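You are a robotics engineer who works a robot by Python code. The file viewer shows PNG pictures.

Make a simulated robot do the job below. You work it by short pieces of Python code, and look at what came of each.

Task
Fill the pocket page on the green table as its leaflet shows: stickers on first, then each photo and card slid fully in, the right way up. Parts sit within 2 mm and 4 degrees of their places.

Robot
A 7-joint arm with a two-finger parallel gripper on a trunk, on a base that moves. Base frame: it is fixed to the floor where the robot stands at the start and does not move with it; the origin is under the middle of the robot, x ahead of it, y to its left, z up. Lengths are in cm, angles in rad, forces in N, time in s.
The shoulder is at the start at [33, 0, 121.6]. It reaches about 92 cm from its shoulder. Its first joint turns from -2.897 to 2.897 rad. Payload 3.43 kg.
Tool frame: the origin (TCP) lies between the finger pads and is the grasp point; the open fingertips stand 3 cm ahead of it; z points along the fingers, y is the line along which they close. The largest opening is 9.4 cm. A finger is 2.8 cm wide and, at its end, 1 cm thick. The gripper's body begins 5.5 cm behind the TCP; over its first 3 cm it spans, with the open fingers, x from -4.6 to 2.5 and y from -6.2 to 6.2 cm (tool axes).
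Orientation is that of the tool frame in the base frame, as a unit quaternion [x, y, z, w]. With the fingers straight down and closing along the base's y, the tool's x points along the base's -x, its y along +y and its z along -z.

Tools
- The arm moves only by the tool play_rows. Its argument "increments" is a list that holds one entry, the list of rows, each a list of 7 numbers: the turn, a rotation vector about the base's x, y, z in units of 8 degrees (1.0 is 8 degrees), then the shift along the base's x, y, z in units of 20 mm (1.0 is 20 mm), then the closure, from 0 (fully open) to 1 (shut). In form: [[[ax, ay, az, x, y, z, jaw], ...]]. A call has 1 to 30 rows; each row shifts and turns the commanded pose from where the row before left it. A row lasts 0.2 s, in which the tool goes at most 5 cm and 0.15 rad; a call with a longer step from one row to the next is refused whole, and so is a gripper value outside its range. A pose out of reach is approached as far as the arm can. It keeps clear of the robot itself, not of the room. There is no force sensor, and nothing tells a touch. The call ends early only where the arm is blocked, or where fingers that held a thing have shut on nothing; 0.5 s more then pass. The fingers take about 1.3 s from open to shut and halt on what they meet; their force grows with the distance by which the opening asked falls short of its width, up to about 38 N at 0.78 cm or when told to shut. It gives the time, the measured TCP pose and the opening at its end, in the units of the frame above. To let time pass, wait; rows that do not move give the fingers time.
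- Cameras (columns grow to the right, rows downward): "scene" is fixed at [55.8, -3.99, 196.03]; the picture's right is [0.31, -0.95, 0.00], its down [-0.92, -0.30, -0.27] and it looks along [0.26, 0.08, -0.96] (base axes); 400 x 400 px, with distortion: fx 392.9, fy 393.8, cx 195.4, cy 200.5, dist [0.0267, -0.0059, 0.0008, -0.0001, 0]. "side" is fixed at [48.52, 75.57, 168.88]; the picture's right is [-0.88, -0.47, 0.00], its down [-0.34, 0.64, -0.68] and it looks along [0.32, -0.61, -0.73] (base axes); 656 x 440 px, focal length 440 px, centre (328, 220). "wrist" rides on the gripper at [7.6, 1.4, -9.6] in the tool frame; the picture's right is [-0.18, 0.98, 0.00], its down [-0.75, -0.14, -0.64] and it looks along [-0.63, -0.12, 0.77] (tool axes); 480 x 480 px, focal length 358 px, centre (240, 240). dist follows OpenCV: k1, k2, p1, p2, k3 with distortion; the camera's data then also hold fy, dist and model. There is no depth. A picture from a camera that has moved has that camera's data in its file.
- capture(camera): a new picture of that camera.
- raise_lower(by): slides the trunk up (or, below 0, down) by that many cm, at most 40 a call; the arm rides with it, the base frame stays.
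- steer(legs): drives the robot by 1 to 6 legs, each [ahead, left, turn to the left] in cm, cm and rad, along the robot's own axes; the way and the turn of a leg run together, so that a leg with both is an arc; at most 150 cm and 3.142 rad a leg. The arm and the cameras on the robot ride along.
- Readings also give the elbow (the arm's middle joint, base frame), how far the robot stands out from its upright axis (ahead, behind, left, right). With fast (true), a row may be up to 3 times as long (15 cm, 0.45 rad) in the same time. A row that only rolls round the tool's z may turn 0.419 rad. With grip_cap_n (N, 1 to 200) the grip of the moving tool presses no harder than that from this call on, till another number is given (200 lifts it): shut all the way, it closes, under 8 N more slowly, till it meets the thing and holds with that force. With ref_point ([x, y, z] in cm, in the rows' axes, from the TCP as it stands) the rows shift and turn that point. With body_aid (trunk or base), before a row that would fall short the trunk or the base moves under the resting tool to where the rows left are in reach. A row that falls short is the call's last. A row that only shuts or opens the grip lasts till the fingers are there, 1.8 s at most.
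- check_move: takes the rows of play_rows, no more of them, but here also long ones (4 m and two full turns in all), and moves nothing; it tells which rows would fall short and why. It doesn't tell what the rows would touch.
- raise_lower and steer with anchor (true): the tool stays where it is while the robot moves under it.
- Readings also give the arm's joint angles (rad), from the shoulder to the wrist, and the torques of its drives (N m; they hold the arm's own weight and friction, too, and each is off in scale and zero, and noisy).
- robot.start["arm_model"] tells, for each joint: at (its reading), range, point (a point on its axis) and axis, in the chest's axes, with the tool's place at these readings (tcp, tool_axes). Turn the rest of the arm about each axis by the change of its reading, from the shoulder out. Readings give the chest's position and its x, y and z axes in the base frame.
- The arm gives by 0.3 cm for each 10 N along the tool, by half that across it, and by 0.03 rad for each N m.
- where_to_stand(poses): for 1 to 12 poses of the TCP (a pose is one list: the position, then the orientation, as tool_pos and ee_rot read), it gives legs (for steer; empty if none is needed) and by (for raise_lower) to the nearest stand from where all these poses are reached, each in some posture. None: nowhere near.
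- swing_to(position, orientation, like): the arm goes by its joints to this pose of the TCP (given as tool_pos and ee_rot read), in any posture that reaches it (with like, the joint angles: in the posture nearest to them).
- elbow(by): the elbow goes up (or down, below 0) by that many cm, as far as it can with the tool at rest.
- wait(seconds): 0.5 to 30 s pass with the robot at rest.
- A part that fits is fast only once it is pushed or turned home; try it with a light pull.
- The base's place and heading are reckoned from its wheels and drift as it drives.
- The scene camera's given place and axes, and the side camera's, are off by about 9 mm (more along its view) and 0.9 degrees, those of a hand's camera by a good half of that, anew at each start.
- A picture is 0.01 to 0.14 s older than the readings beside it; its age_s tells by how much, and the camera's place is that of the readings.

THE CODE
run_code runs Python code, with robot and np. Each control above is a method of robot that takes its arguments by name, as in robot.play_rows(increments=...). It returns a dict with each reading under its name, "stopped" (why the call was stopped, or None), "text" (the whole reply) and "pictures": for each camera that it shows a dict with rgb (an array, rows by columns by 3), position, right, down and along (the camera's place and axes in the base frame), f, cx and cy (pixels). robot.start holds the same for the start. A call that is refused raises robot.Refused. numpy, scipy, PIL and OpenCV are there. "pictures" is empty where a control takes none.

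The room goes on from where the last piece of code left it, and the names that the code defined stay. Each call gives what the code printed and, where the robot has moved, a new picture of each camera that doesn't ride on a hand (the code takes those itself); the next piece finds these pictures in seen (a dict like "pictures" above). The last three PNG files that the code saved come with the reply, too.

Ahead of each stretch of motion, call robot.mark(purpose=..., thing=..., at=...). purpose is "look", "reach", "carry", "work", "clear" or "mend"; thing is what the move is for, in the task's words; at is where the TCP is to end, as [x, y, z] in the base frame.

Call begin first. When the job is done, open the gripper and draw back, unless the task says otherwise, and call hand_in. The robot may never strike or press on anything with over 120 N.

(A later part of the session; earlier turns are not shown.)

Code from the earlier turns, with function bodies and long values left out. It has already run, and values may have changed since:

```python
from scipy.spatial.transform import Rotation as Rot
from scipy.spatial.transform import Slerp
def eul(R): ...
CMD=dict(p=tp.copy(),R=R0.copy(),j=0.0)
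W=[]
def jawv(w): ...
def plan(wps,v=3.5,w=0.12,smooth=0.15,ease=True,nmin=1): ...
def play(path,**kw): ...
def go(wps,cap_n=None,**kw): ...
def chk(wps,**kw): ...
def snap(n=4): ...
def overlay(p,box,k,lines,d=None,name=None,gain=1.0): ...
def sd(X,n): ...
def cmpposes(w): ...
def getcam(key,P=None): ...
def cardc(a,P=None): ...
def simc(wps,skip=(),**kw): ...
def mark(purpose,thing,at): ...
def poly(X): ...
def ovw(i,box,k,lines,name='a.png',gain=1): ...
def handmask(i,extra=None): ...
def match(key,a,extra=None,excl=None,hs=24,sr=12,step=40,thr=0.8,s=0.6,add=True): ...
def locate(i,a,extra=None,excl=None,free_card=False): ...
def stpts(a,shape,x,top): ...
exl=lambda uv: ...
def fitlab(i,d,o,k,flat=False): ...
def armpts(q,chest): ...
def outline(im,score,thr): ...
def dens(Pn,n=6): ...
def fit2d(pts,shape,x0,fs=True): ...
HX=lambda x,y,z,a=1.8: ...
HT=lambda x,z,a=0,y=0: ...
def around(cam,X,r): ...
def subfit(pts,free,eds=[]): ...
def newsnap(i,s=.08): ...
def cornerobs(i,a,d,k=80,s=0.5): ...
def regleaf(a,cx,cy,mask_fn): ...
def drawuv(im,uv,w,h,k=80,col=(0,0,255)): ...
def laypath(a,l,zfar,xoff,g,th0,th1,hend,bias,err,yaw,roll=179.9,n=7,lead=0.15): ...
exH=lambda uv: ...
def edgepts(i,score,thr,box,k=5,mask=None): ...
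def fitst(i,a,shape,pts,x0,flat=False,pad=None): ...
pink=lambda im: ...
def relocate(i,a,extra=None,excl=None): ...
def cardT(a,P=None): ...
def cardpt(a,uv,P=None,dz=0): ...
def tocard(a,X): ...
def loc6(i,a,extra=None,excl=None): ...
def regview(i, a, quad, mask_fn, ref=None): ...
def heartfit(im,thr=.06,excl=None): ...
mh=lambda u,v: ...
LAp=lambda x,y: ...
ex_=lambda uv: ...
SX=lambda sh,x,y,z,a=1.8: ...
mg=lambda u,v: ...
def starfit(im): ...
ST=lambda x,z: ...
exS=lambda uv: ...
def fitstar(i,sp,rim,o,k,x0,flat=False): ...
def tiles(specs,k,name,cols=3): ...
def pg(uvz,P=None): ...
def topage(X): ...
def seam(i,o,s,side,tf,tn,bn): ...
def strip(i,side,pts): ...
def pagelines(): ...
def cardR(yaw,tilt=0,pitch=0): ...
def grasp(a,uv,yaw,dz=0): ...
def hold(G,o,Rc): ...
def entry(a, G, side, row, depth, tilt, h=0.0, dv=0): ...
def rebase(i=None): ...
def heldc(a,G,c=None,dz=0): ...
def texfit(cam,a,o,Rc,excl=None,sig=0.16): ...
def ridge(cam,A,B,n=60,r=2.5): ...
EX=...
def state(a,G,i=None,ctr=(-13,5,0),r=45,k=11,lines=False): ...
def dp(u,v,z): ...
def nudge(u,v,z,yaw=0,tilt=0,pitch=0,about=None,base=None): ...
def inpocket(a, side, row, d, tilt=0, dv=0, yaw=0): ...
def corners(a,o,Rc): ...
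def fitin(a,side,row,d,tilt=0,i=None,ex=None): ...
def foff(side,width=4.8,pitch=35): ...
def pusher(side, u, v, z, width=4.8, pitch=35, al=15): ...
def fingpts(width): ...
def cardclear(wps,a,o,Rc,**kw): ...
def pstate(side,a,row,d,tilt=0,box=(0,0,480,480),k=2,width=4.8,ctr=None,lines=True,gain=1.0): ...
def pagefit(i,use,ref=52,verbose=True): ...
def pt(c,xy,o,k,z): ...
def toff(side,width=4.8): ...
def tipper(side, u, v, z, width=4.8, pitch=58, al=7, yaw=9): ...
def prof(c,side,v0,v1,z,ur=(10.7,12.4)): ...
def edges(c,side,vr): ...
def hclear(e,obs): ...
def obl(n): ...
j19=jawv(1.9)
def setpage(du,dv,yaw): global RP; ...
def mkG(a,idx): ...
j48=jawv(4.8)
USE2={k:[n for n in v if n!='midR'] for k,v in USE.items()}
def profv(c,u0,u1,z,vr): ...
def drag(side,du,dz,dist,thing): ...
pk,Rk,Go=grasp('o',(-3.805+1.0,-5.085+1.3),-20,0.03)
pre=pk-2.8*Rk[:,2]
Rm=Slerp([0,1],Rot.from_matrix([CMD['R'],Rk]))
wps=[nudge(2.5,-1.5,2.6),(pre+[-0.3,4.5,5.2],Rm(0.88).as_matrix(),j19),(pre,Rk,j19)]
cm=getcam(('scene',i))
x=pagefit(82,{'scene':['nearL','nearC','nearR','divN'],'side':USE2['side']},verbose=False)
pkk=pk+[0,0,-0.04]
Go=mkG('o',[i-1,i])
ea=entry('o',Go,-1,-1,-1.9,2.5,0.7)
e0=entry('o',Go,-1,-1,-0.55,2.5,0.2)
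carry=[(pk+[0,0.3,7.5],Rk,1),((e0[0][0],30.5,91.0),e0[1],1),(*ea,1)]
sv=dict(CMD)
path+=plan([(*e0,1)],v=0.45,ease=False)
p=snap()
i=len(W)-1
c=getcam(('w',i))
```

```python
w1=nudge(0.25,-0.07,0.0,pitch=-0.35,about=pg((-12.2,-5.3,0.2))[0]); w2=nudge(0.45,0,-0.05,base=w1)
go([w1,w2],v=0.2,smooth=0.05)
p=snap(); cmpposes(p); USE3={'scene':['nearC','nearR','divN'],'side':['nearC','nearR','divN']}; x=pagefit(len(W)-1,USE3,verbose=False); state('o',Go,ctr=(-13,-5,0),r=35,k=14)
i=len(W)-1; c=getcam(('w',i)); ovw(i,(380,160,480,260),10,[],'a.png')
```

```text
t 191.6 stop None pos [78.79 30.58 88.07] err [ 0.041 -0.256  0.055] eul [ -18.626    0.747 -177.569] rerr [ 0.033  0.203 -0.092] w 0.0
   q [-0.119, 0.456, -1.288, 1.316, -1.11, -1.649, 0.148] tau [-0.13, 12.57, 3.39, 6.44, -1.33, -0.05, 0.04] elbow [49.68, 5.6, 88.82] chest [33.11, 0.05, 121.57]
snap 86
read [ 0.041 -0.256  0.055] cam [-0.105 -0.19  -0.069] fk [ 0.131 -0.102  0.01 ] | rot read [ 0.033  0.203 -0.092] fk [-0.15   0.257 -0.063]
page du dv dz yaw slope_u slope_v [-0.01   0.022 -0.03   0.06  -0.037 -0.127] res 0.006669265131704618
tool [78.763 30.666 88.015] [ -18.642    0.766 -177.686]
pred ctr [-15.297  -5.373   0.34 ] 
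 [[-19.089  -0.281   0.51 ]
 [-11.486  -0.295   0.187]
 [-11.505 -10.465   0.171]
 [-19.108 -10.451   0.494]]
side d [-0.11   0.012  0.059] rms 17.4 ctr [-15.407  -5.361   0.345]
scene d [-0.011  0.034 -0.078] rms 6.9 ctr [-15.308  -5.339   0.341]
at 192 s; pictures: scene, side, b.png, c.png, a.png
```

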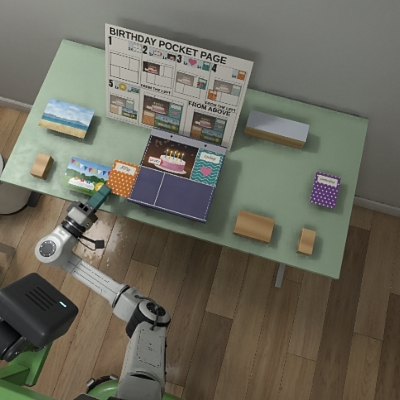

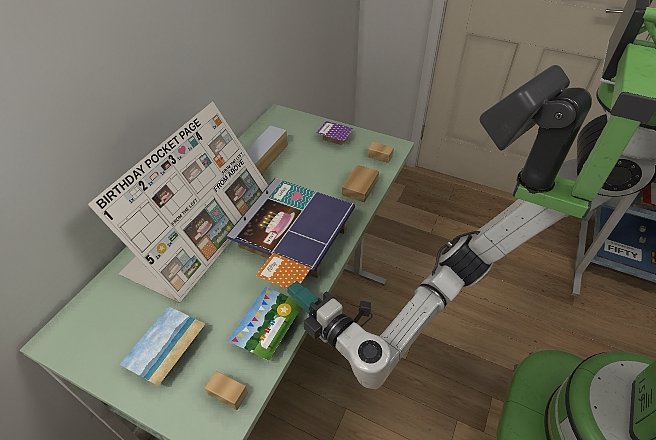

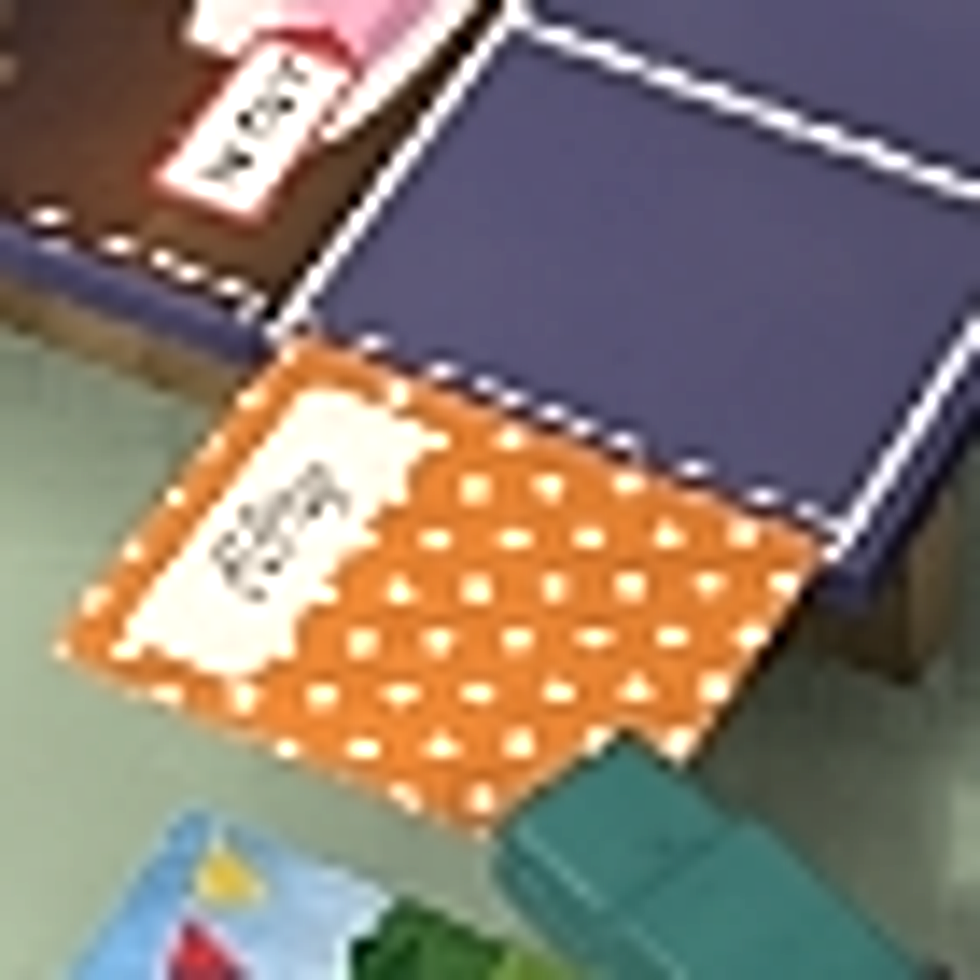

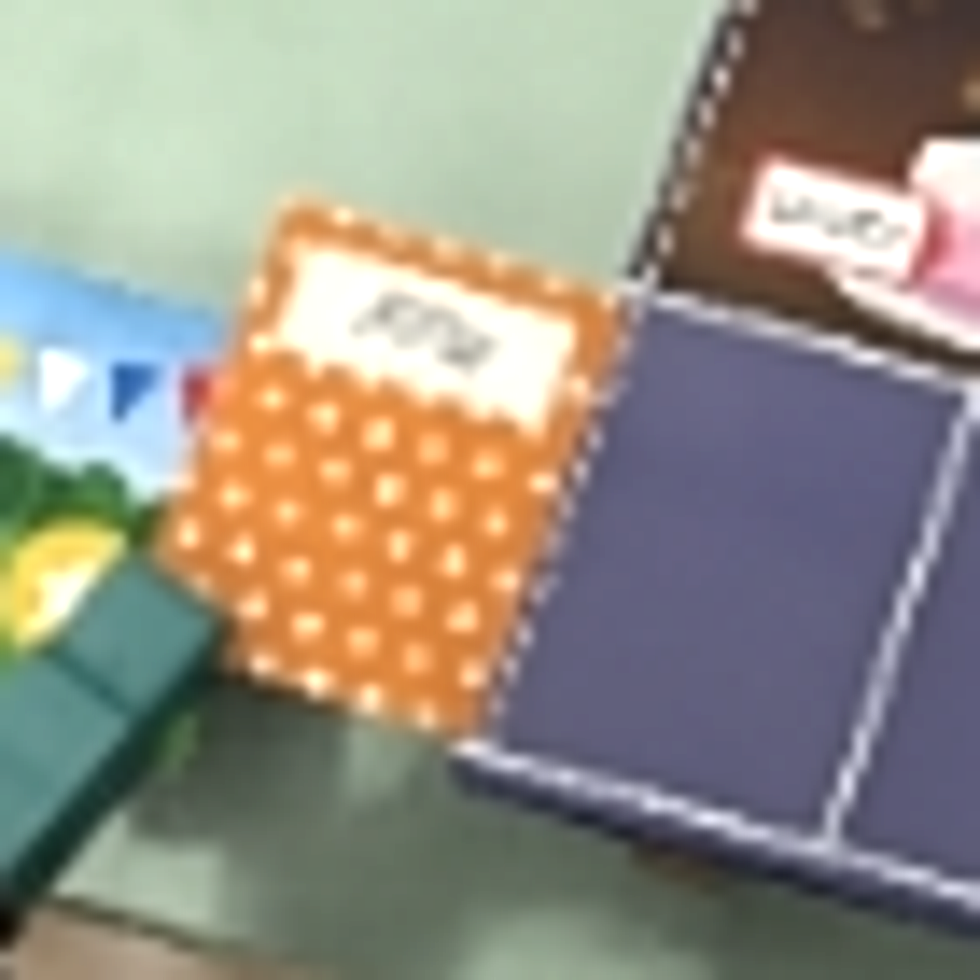

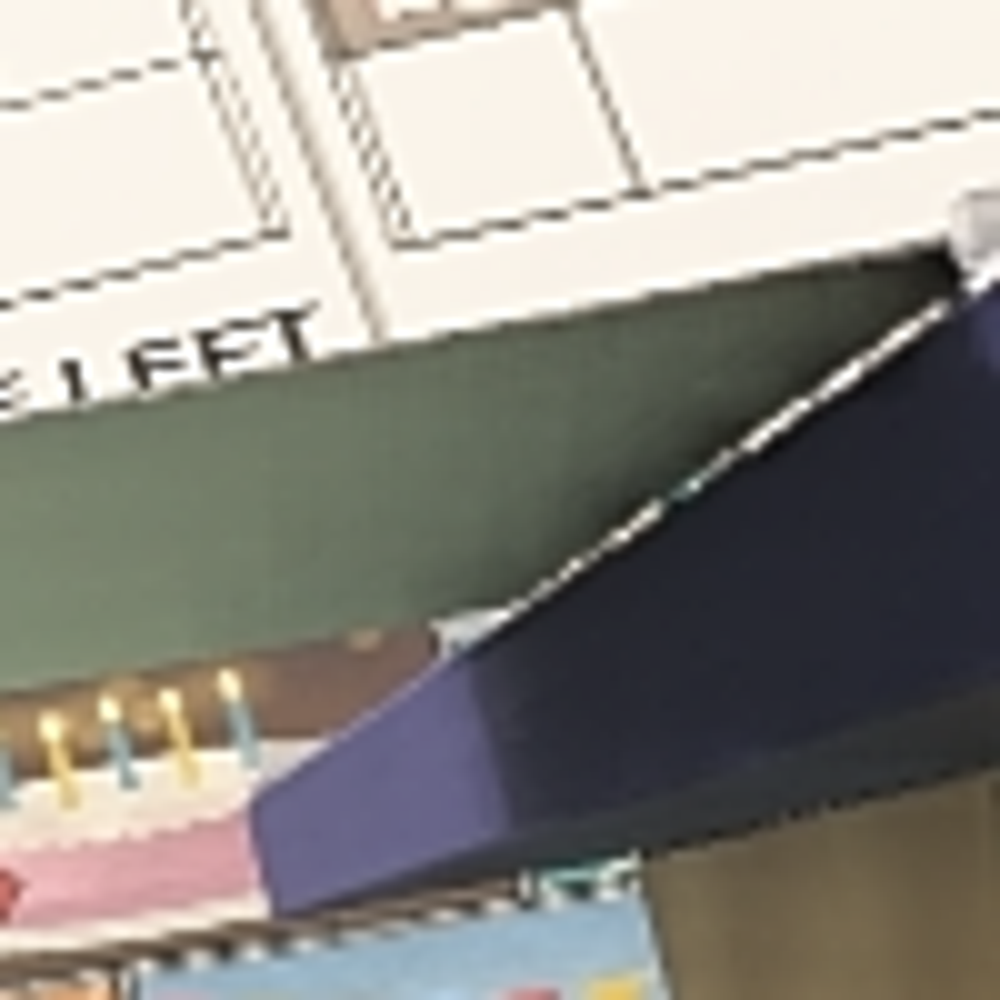

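```python
w1=nudge(0.12,0.03,-0.10); w2=nudge(0.9,0,0,tilt=-0.5,about=pg((-11.4,-5.3,0))[0],base=w1)
go([w1,w2],v=0.18,smooth=0.03)
p=snap(); cmpposes(p); x=pagefit(len(W)-1,USE3,verbose=False); state('o',Go,ctr=(-13,-5,0),r=35,k=14)
i=len(W)-1; c=getcam(('w',i)); ovw(i,(380,160,480,260),10,[],'a.png')
```

```text
t 193.4 stop None pos [78.92 29.88 87.84] err [ 0.108  0.059 -0.007] eul [ -18.581    0.681 -177.614] rerr [ 0.468  0.171 -0.047] w 0.0
   q [-0.079, 0.436, -1.299, 1.337, -1.131, -1.628, 0.141] tau [-0.33, 12.02, 3.07, 5.74, -1.15, -0.07, 0.07] elbow [49.34, 4.7, 88.15] chest [33.11, 0.05, 121.57]
snap 87
read [ 0.108  0.059 -0.007] cam [ 0.077  0.017 -0.086] fk [0.133 0.058 0.053] | rot read [ 0.468  0.171 -0.047] fk [0.411 0.246 0.038]
page du dv dz yaw slope_u slope_v [-0.01   0.015 -0.026  0.063  0.017 -0.123] res 0.005922149946611487
tool [78.909 29.878 87.838] [ -18.578    0.679 -177.682]
pred ctr [-14.513  -5.248   0.175] 
 [[-18.31   -0.161   0.35 ]
 [-10.707  -0.166   0.03 ]
 [-10.715 -10.336  -0.001]
 [-18.318 -10.331   0.319]]
side d [ 0.028 -0.017  0.043] rms 18.5 ctr [-14.485  -5.266   0.173]
scene d [ 0.045 -0.018 -0.186] rms 8.2 ctr [-14.468  -5.266   0.173]
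at 193 s; pictures: scene, side, b.png, c.png, a.png
```

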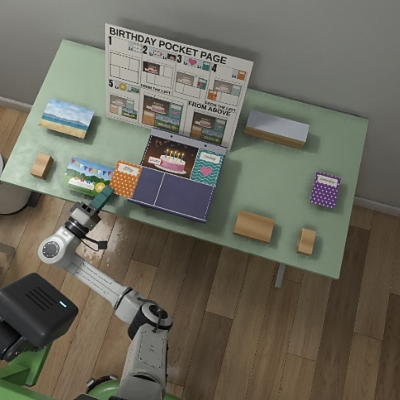

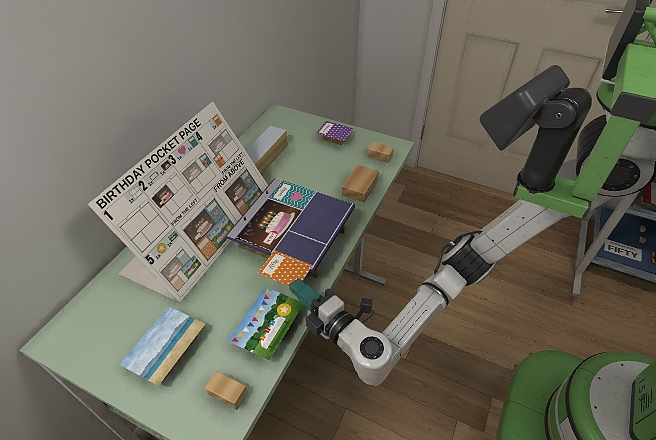

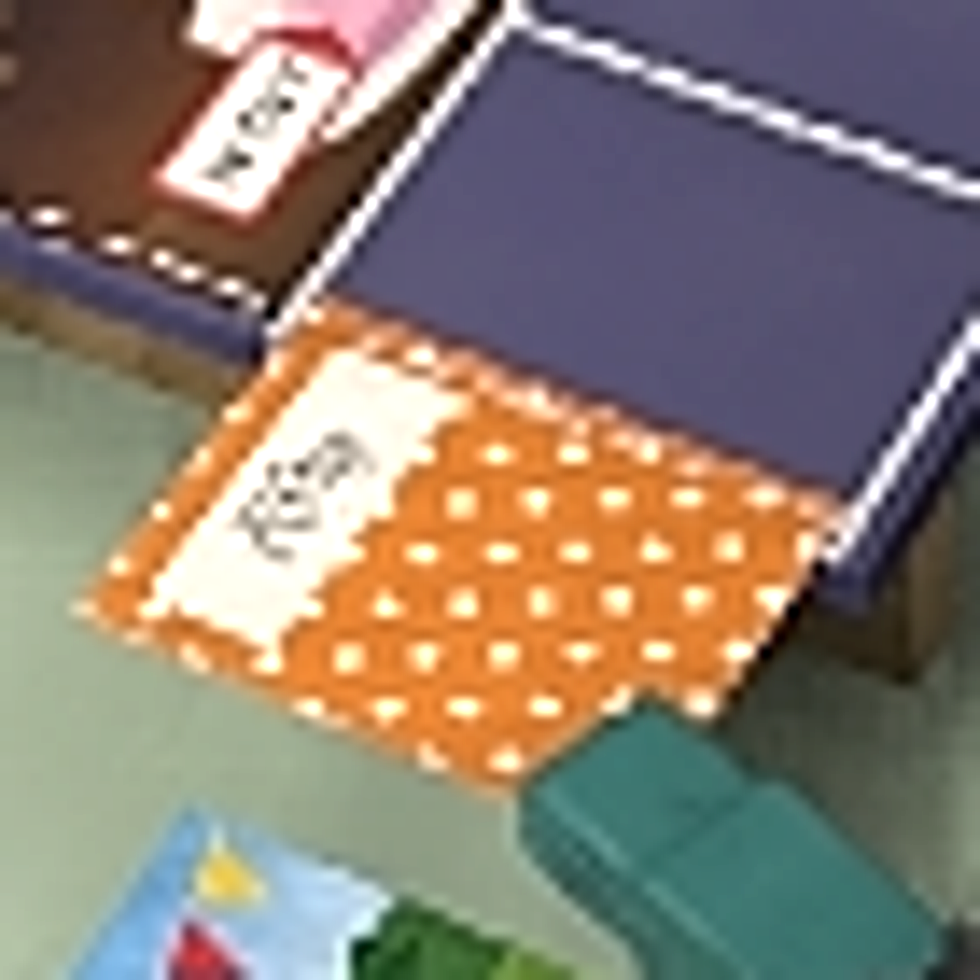

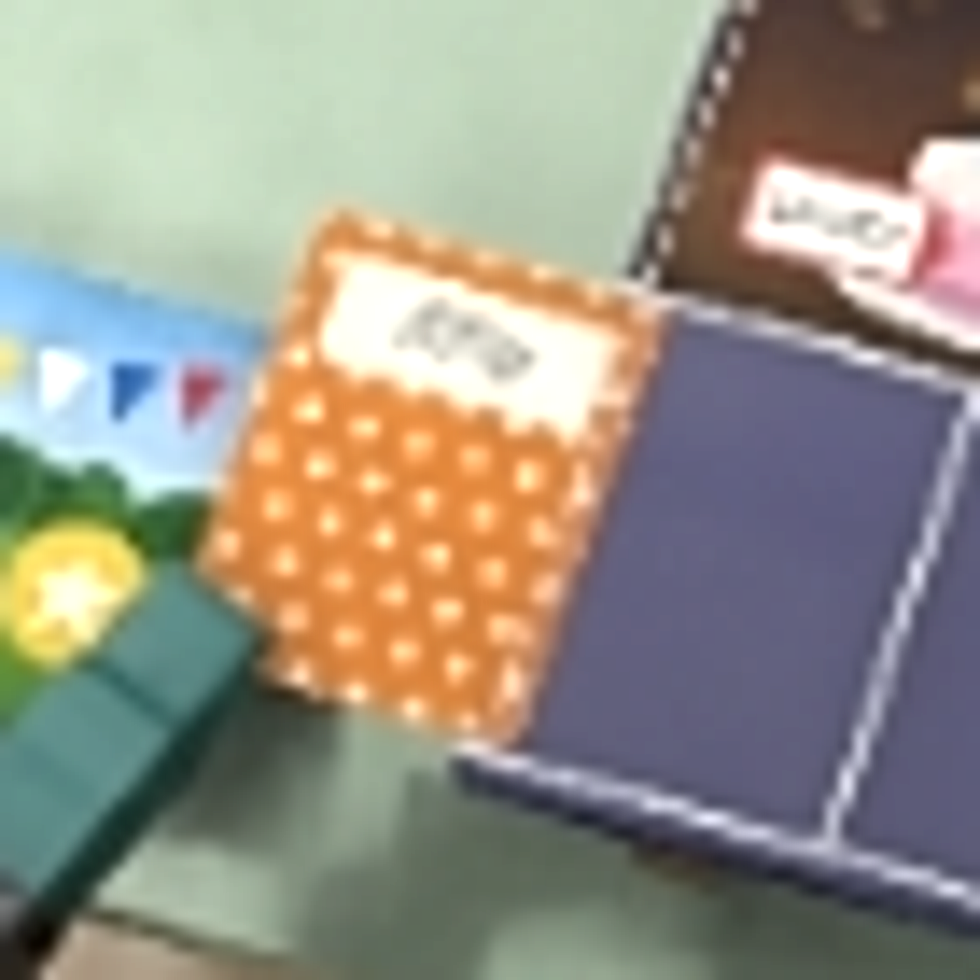

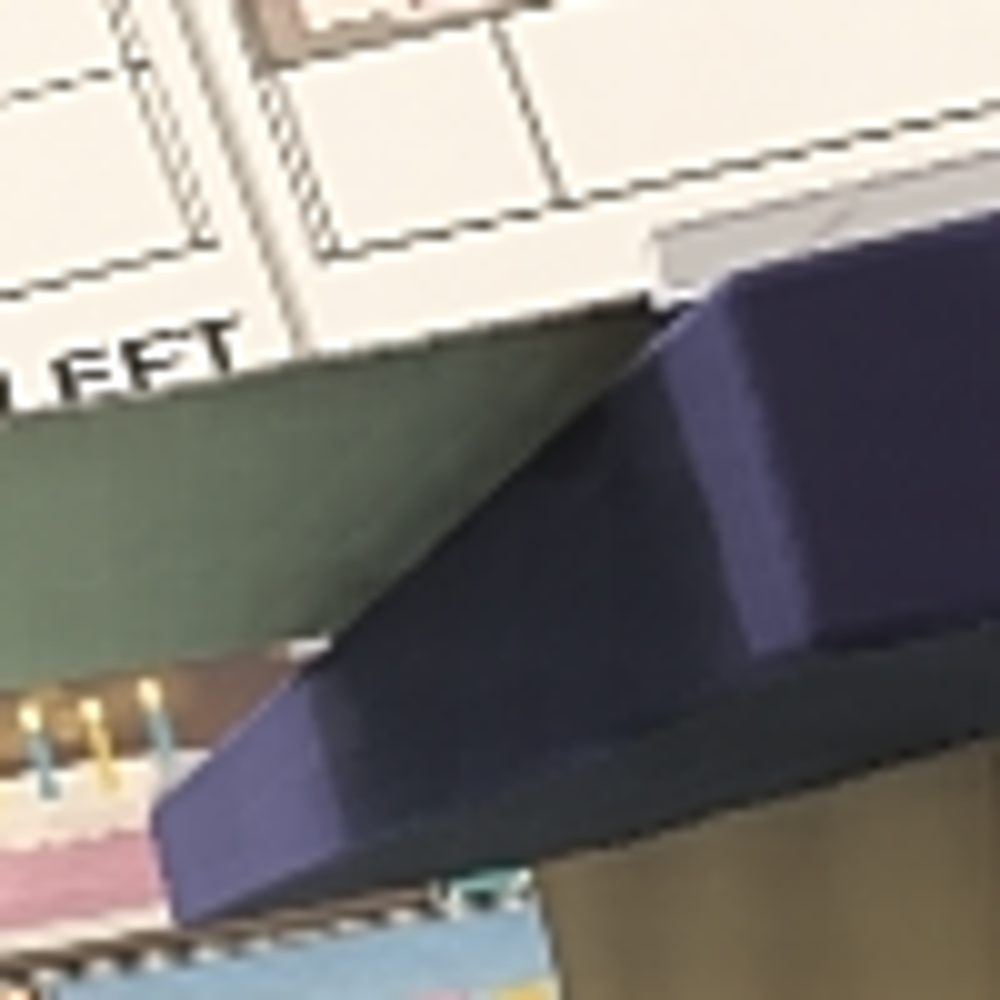

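```python
w1=nudge(1.6,-0.02,0.04,tilt=-1.6,pitch=0.1,about=pg((-10.7,-5.3,0))[0]); w2=nudge(1.8,-0.01,0.01,tilt=-0.3,about=pg((-9.1,-5.3,0))[0],base=w1)
go([w1,w2],v=0.45,smooth=0.05)
p=snap(); cmpposes(p); x=pagefit(len(W)-1,USE3,verbose=False); state('o',Go,ctr=(-11,-5,0),r=35,k=14)
i=len(W)-1; c=getcam(('w',i)); ovw(i,(240,140,480,300),5,[],'a.png')
```

```text
t 195.8 stop None pos [78.92 26.52 87.58] err [ 0.026  0.092 -0.076] eul [ -18.642   -0.076 -179.755] rerr [ 0.1    0.096 -0.103] w 0.0
   q [0.106, 0.375, -1.391, 1.412, -1.203, -1.564, 0.087] tau [-0.05, 10.26, 3.18, 6.36, -1.28, -0.07, 0.05] elbow [47.31, 2.07, 87.47] chest [33.11, 0.05, 121.58]
snap 88
read [ 0.026  0.092 -0.076] cam [-0.072 -0.04  -0.091] fk [ 0.109  0.024 -0.033] | rot read [ 0.1    0.096 -0.103] fk [ 0.107  0.078 -0.027]
page du dv dz yaw slope_u slope_v [-0.01   0.014 -0.023  0.071  0.013 -0.119] res 0.0046425143704762065
tool [78.905 26.468 87.597] [ -18.615   -0.091 -179.754]
pred ctr [-11.099  -5.366   0.082] 
 [[-14.898  -0.277   0.11 ]
 [ -7.289  -0.285   0.084]
 [ -7.299 -10.455   0.053]
 [-14.909 -10.447   0.08 ]]
side d [-0.003  0.031 -0.055] rms 18.7 ctr [-11.102  -5.335   0.082]
scene d [ 0.017  0.045 -0.027] rms 7.3 ctr [-11.082  -5.321   0.082]
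at 196 s; pictures: scene, side, b.png, c.png, a.png
```

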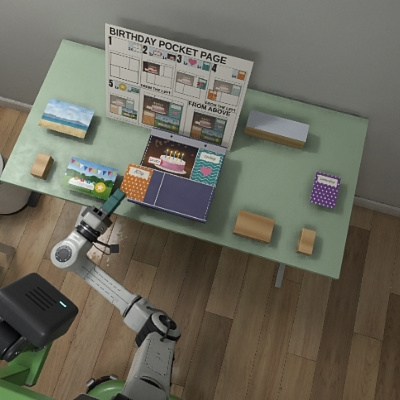

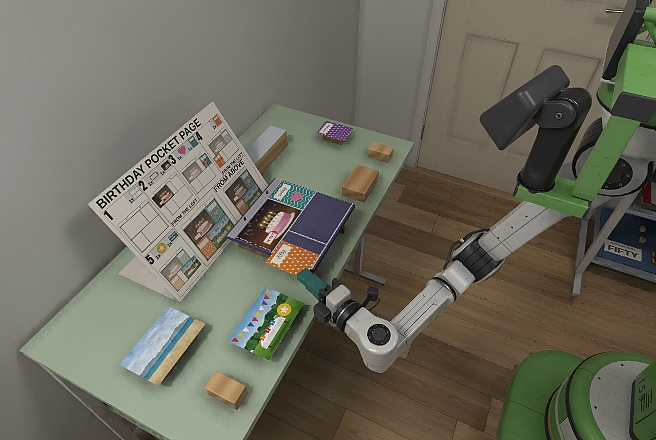

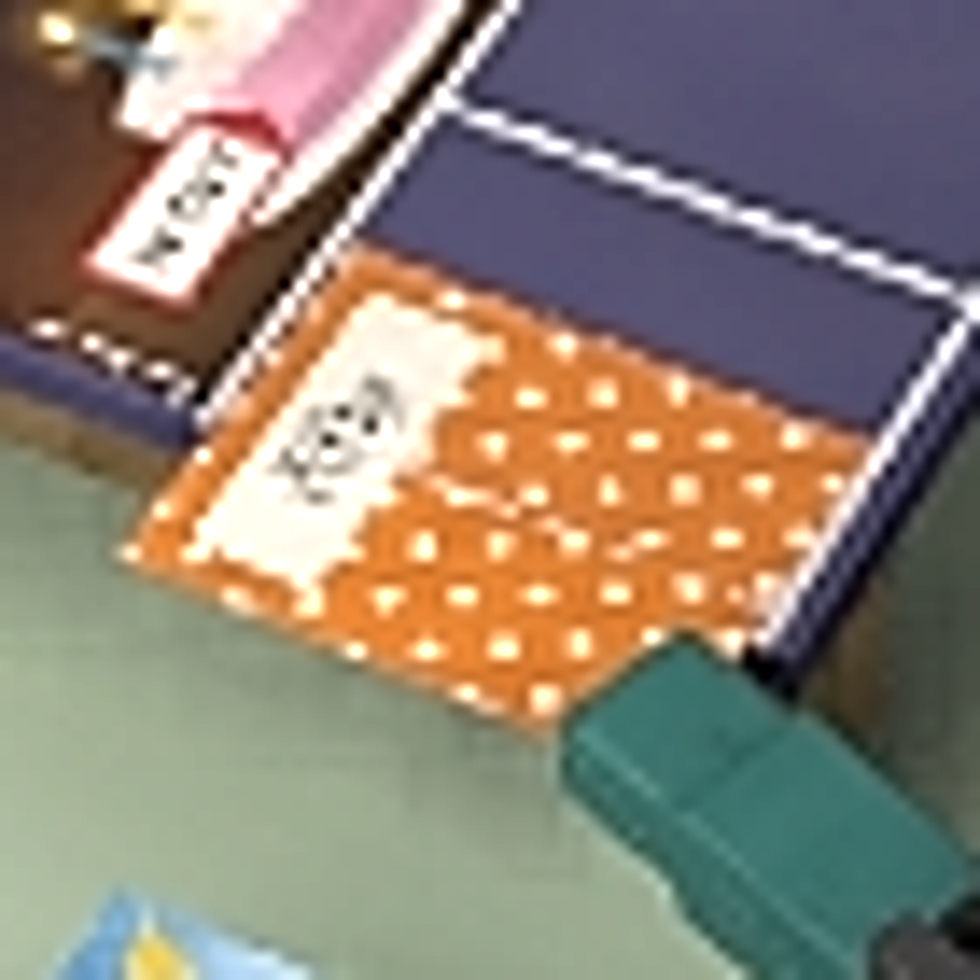

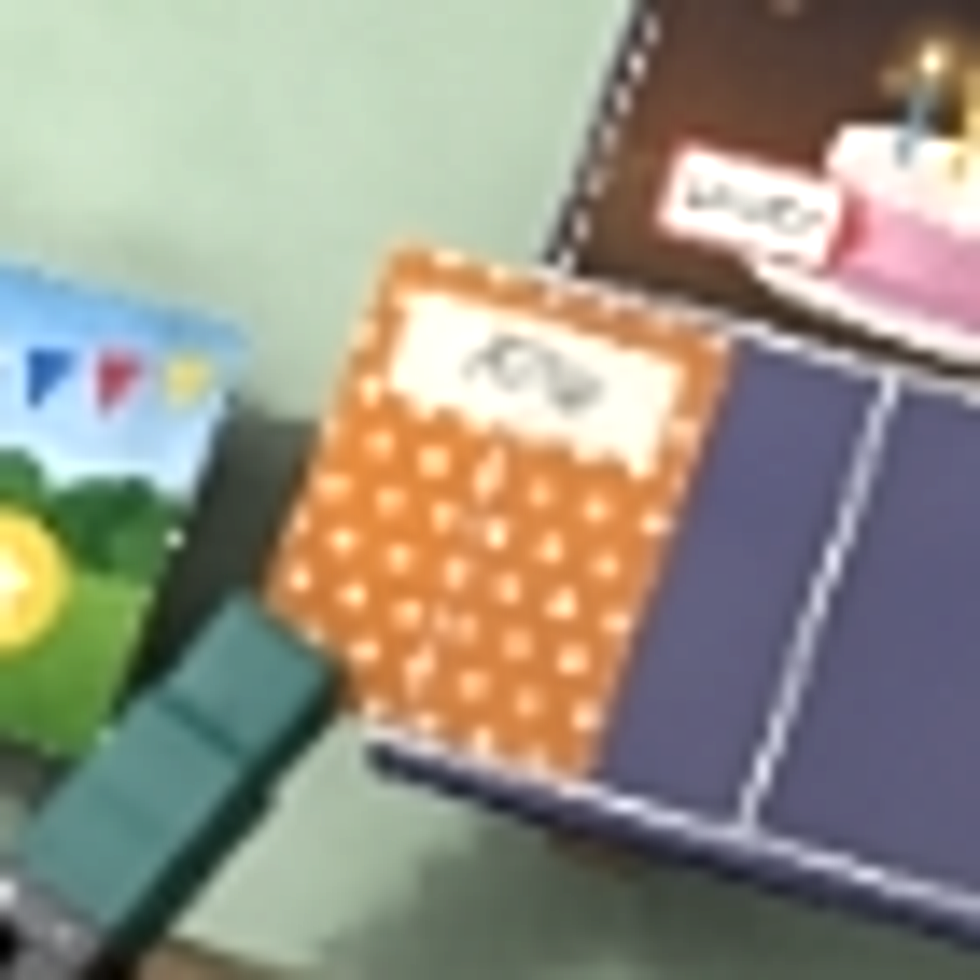

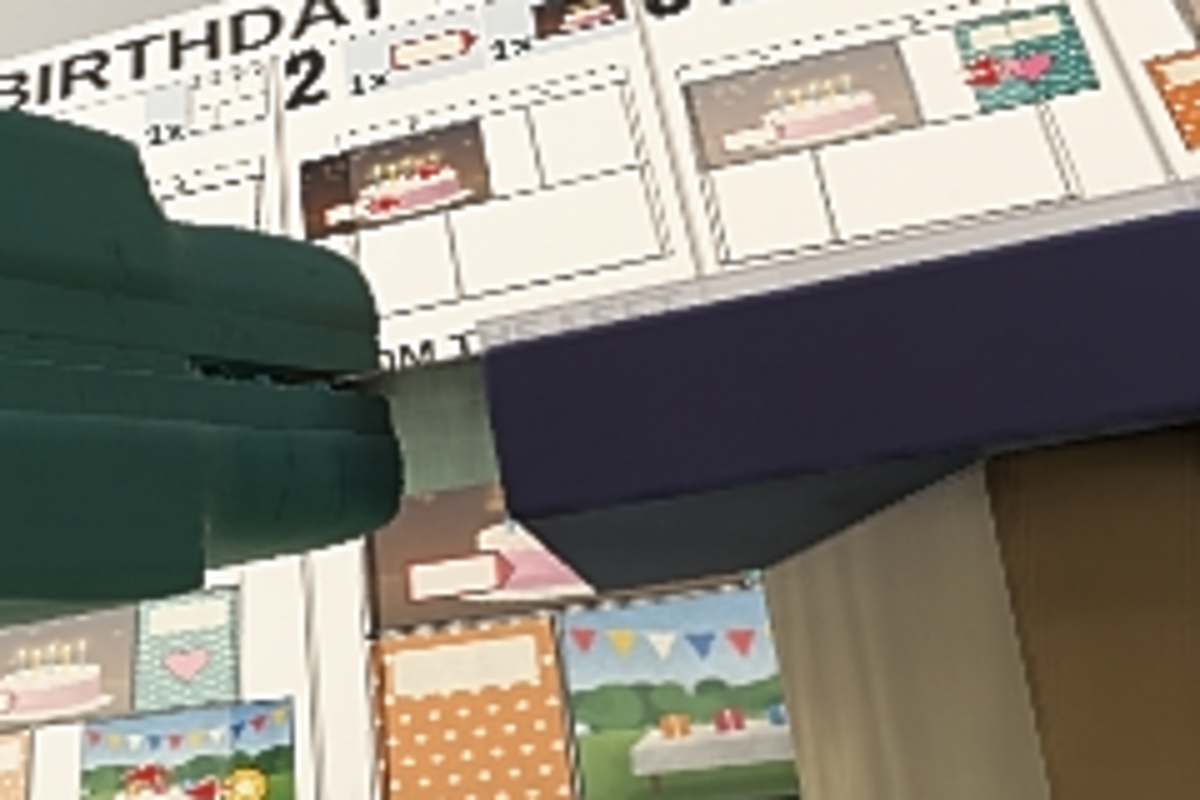

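```python
setpage(-0.012,0.005,0.06)
s0=pusher(-1,-15.5,-4.15,-1.25,al=-2)
sv=dict(CMD); CMD['j']=jawv(2.0)
w1=nudge(-1.2,-0.4,0.5)[:2]+(jawv(3.9),); w2=nudge(-2.4,-0.2,0.7,base=w1)[:2]+(j48,)
wps=[w1,w2,s0]; kw=dict(v=1.4,w=0.11,smooth=0.06)
simc(wps,**kw); cardclear(wps,'o',*inpocket('o',-1,-1,4.54,0),**kw)
cl=[min(round(float(sd(p_+fingpts(9.4*(1-j))@R_.T,n).min()),1) for p_,R_,j in plan(wps,**kw)) for n in ('page','garden','table')]; print(cl)
simc(wps+[pusher(-1,-11.95,-4.15,-1.05,al=-2),pusher(-1,-12.6,-4.4,-1.05,al=-2),tipper(-1,-11.8,-5.3,0.5),tipper(-1,-11.3,-5.3,0)],**kw); CMD.update(sv)
```

```text
rows 12 qend [ 0.07  0.52 -1.16  1.71 -0.37 -1.47 -0.52] margin 0.37 [(3.6, ('body', 'page')), (3.6, ('body', 'table')), (4.1, ('body', 'garden')), (4.4, ('box', 'garden')), (5.5, ('box', 'table'))]
[1.03, 1.35, 1.23, 1.58, 1.62, 1.53, 1.43, 1.26, 1.05, 0.85, 0.69, 0.63]
[1.1, 1.1, 4.5]
rows 19 qend [ 0.08  0.47 -0.99  1.88 -0.03 -1.77 -0.49] margin 0.23 [(2.4, ('body', 'page')), (3.6, ('body', 'table')), (4.1, ('body', 'garden')), (4.4, ('box', 'garden')), (5.5, ('box', 'table'))]
at 196 s; pictures: none, as the robot has not moved
```

```python
mark('clear','orange card',w1[0])
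play([(CMD['p'],CMD['R'],jawv(2.0))])
mark('reach','orange card',s0[0])
go(wps,**kw)
p=snap(); cmpposes(p); i=len(W)-1; pstate(-1,'o',-1,4.54,0,lines=False); fitin('o',-1,-1,4.54,0,ex=lambda u,v,k:(v<0)&(k=='side'))
x=pagefit(i,{'scene':['nearC','nearR','divN'],'side':['nearR','divF']},verbose=False)
```

```text
t 196.8 stop None pos [79.04 26.42 87.66] err [ 0.146 -0.008  0.004] eul [ -18.642   -0.076 -179.755] rerr [ 0.1    0.096 -0.103] w 2.0
   q [0.105, 0.375, -1.391, 1.414, -1.203, -1.564, 0.086] tau [-0.21, 11.2, 3.53, 6.42, -1.23, -0.14, 0.06] elbow [47.31, 2.19, 87.16] chest [33.11, 0.05, 121.58]
t 199.5 stop None pos [86.22 28.72 90.68] err [-0.058 -0.044  0.064] eul [  0.323  35.063 177.217] rerr [-0.281  0.086 -0.011] w 4.83
   q [0.07, 0.531, -1.162, 1.71, -0.363, -1.48, -0.522] tau [-0.21, 13.99, 4.19, 6.33, -1.44, 0.36, -0.01] elbow [53.04, 2.16, 90.43] chest [33.11, 0.04, 121.59]
snap 89
read [-0.058 -0.044  0.064] cam [-0.092 -0.027  0.142] fk [ 0.131 -0.061  0.074] | rot read [-0.281  0.086 -0.011] fk [-0.281  0.178 -0.115]
finger [-15.443  -4.18   -1.149] [  0.23   35.133 177.2  ]
side depth 4.899 dv 0.067 yaw 3.13 rms 37.7
scene depth 4.516 dv -0.002 yaw -0.4 rms 9.7
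page du dv dz yaw slope_u slope_v [-0.015  0.043 -0.025 -0.079  0.716  0.531] res 0.01218322183947841
at 200 s; pictures: scene, side, a.png, b.png, c.png
```

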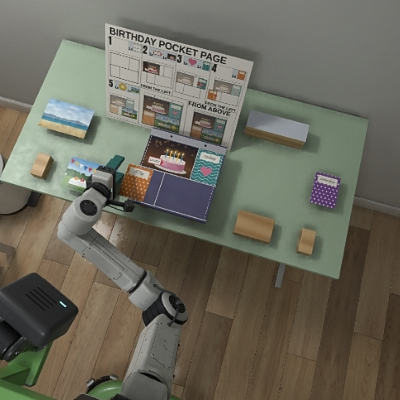

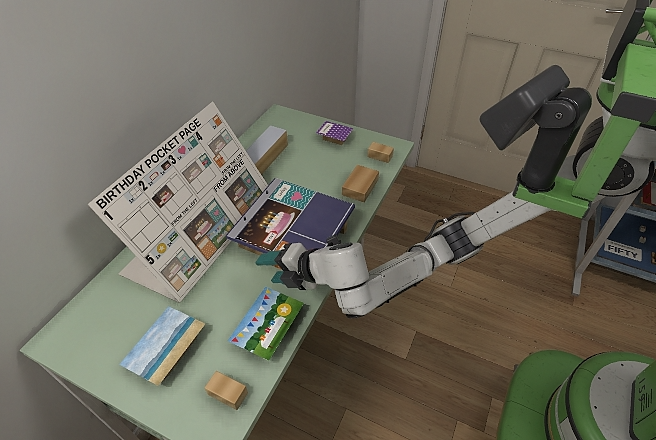

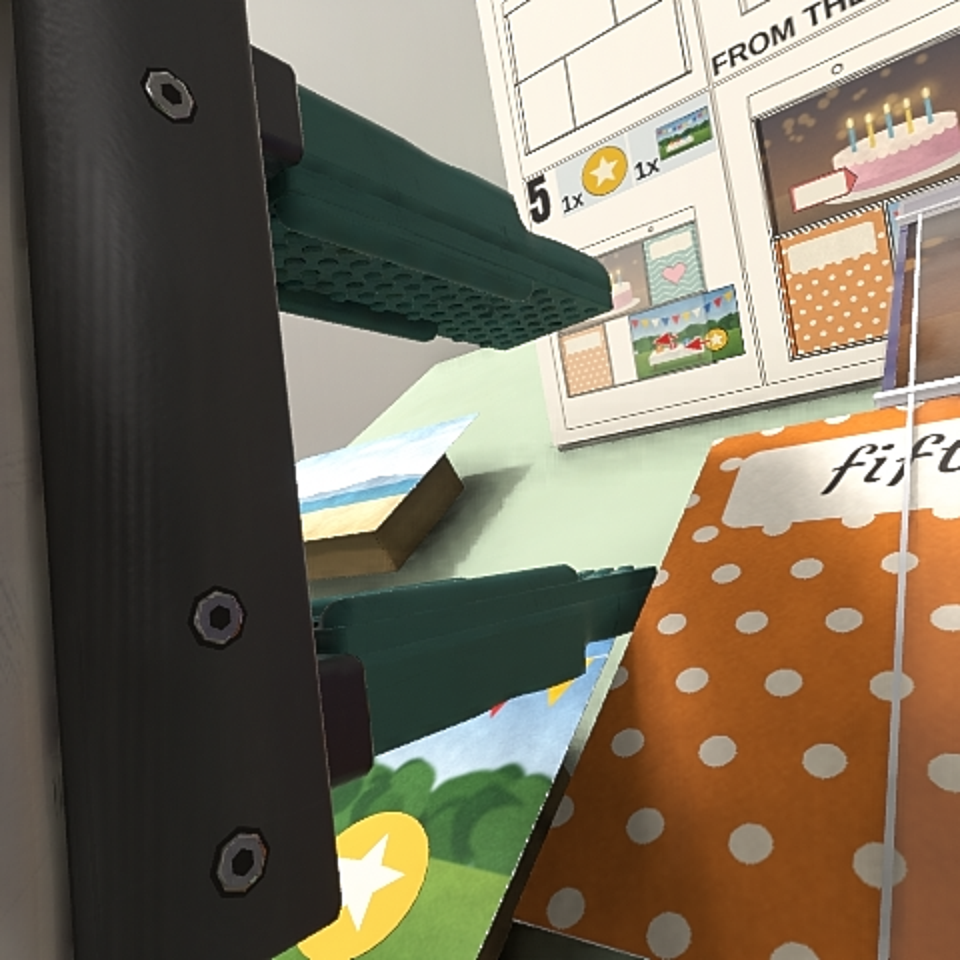

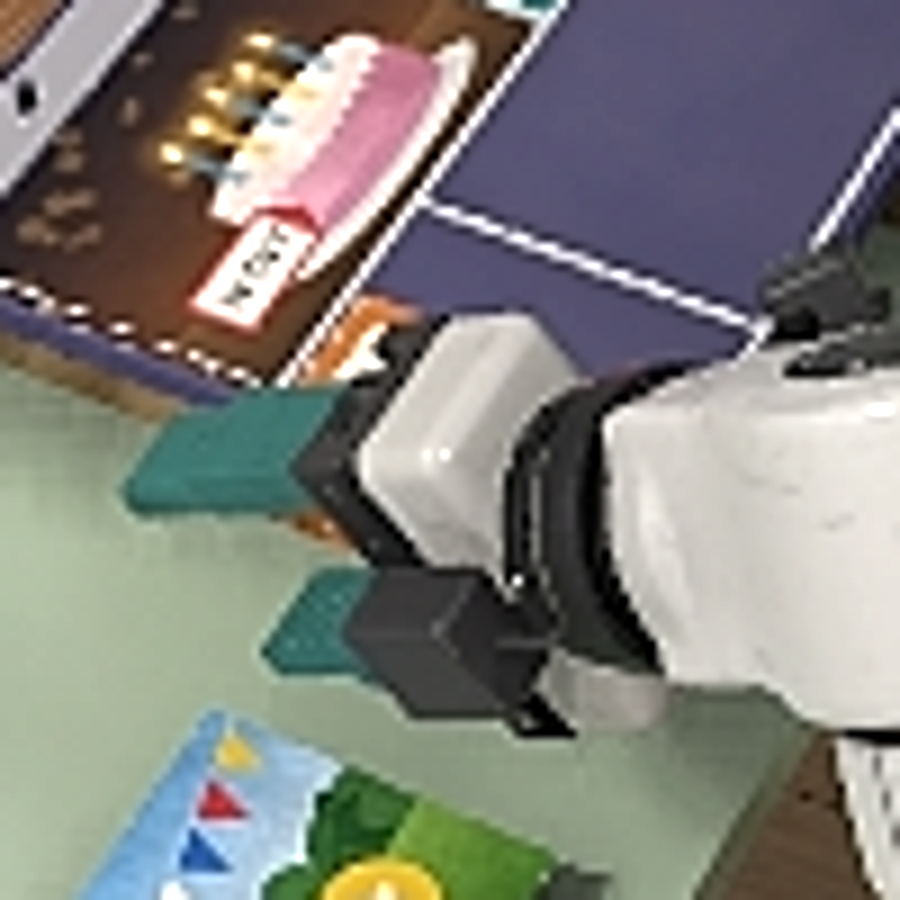

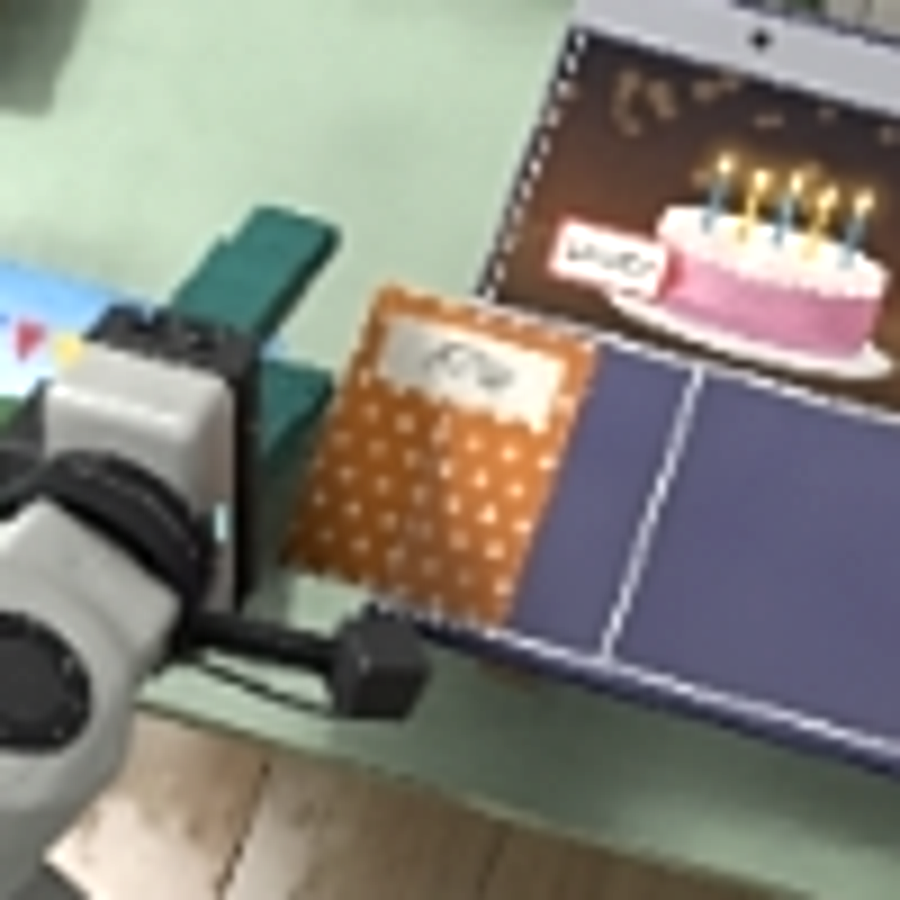

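```python
w1=nudge(3.55,0.0,0.10)
mark('work','orange card',w1[0])
go([w1],v=0.55)
p=snap(); cmpposes(p); i=len(W)-1; c=getcam(('w',i)); pstate(-1,'o',-1,7.5,0,lines=False); fitin('o',-1,-1,7.5,0,ex=lambda u,v,k:(v<0)&(k=='side'))
edges(c,-1,((-9.8,-9),(-8,-7),(-1.2,-0.5),(1,3)))
```

```text
t 201.7 stop None pos [86.53 25.17 90.64] err [ 0.133 -0.046 -0.076] eul [  0.146  34.988 177.222] rerr [-0.276  0.011 -0.192] w 4.83
   q [0.169, 0.473, -1.166, 1.78, -0.375, -1.45, -0.606] tau [0.35, 13.5, 4.27, 5.87, -1.31, 0.3, 0.08] elbow [51.5, 0.44, 89.41] chest [33.11, 0.05, 121.59]
snap 90
read [ 0.133 -0.046 -0.076] cam [ 0.079 -0.256 -0.097] fk [ 0.201 -0.034  0.01 ] | rot read [-0.276  0.011 -0.192] fk [-0.3    0.071 -0.055]
finger [-11.826  -4.038  -1.195] [  0.163  35.042 177.2  ]
side depth 8.754 dv 0.21 yaw 20.64 rms 36.9
scene depth 7.582 dv 0.0 yaw 2.24 rms 9.6
-9.8 -9 z.07 [(-11.13, -7), (-11.21, -15), (-11.57, 18), (-11.64, -21)]  z.227 [(-11.09, -15), (-11.45, 18)]
-8 -7 z.07 [(-11.13, 4), (-11.21, -15), (-11.63, 46)]  z.227 [(-11.1, -15), (-11.51, 44)]
-1.2 -0.5 z.07 [(-11.14, 23), (-11.22, -23), (-11.65, 4), (-11.83, 18)]  z.227 [(-11.02, 24), (-11.11, -24)]
1 3 z.07 [(-11.14, 33), (-11.24, -36), (-11.39, 8), (-11.57, 19)]  z.227 [(-11.02, 32), (-11.12, -35)]
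at 202 s; pictures: scene, side, a.png, b.png, c.png
```

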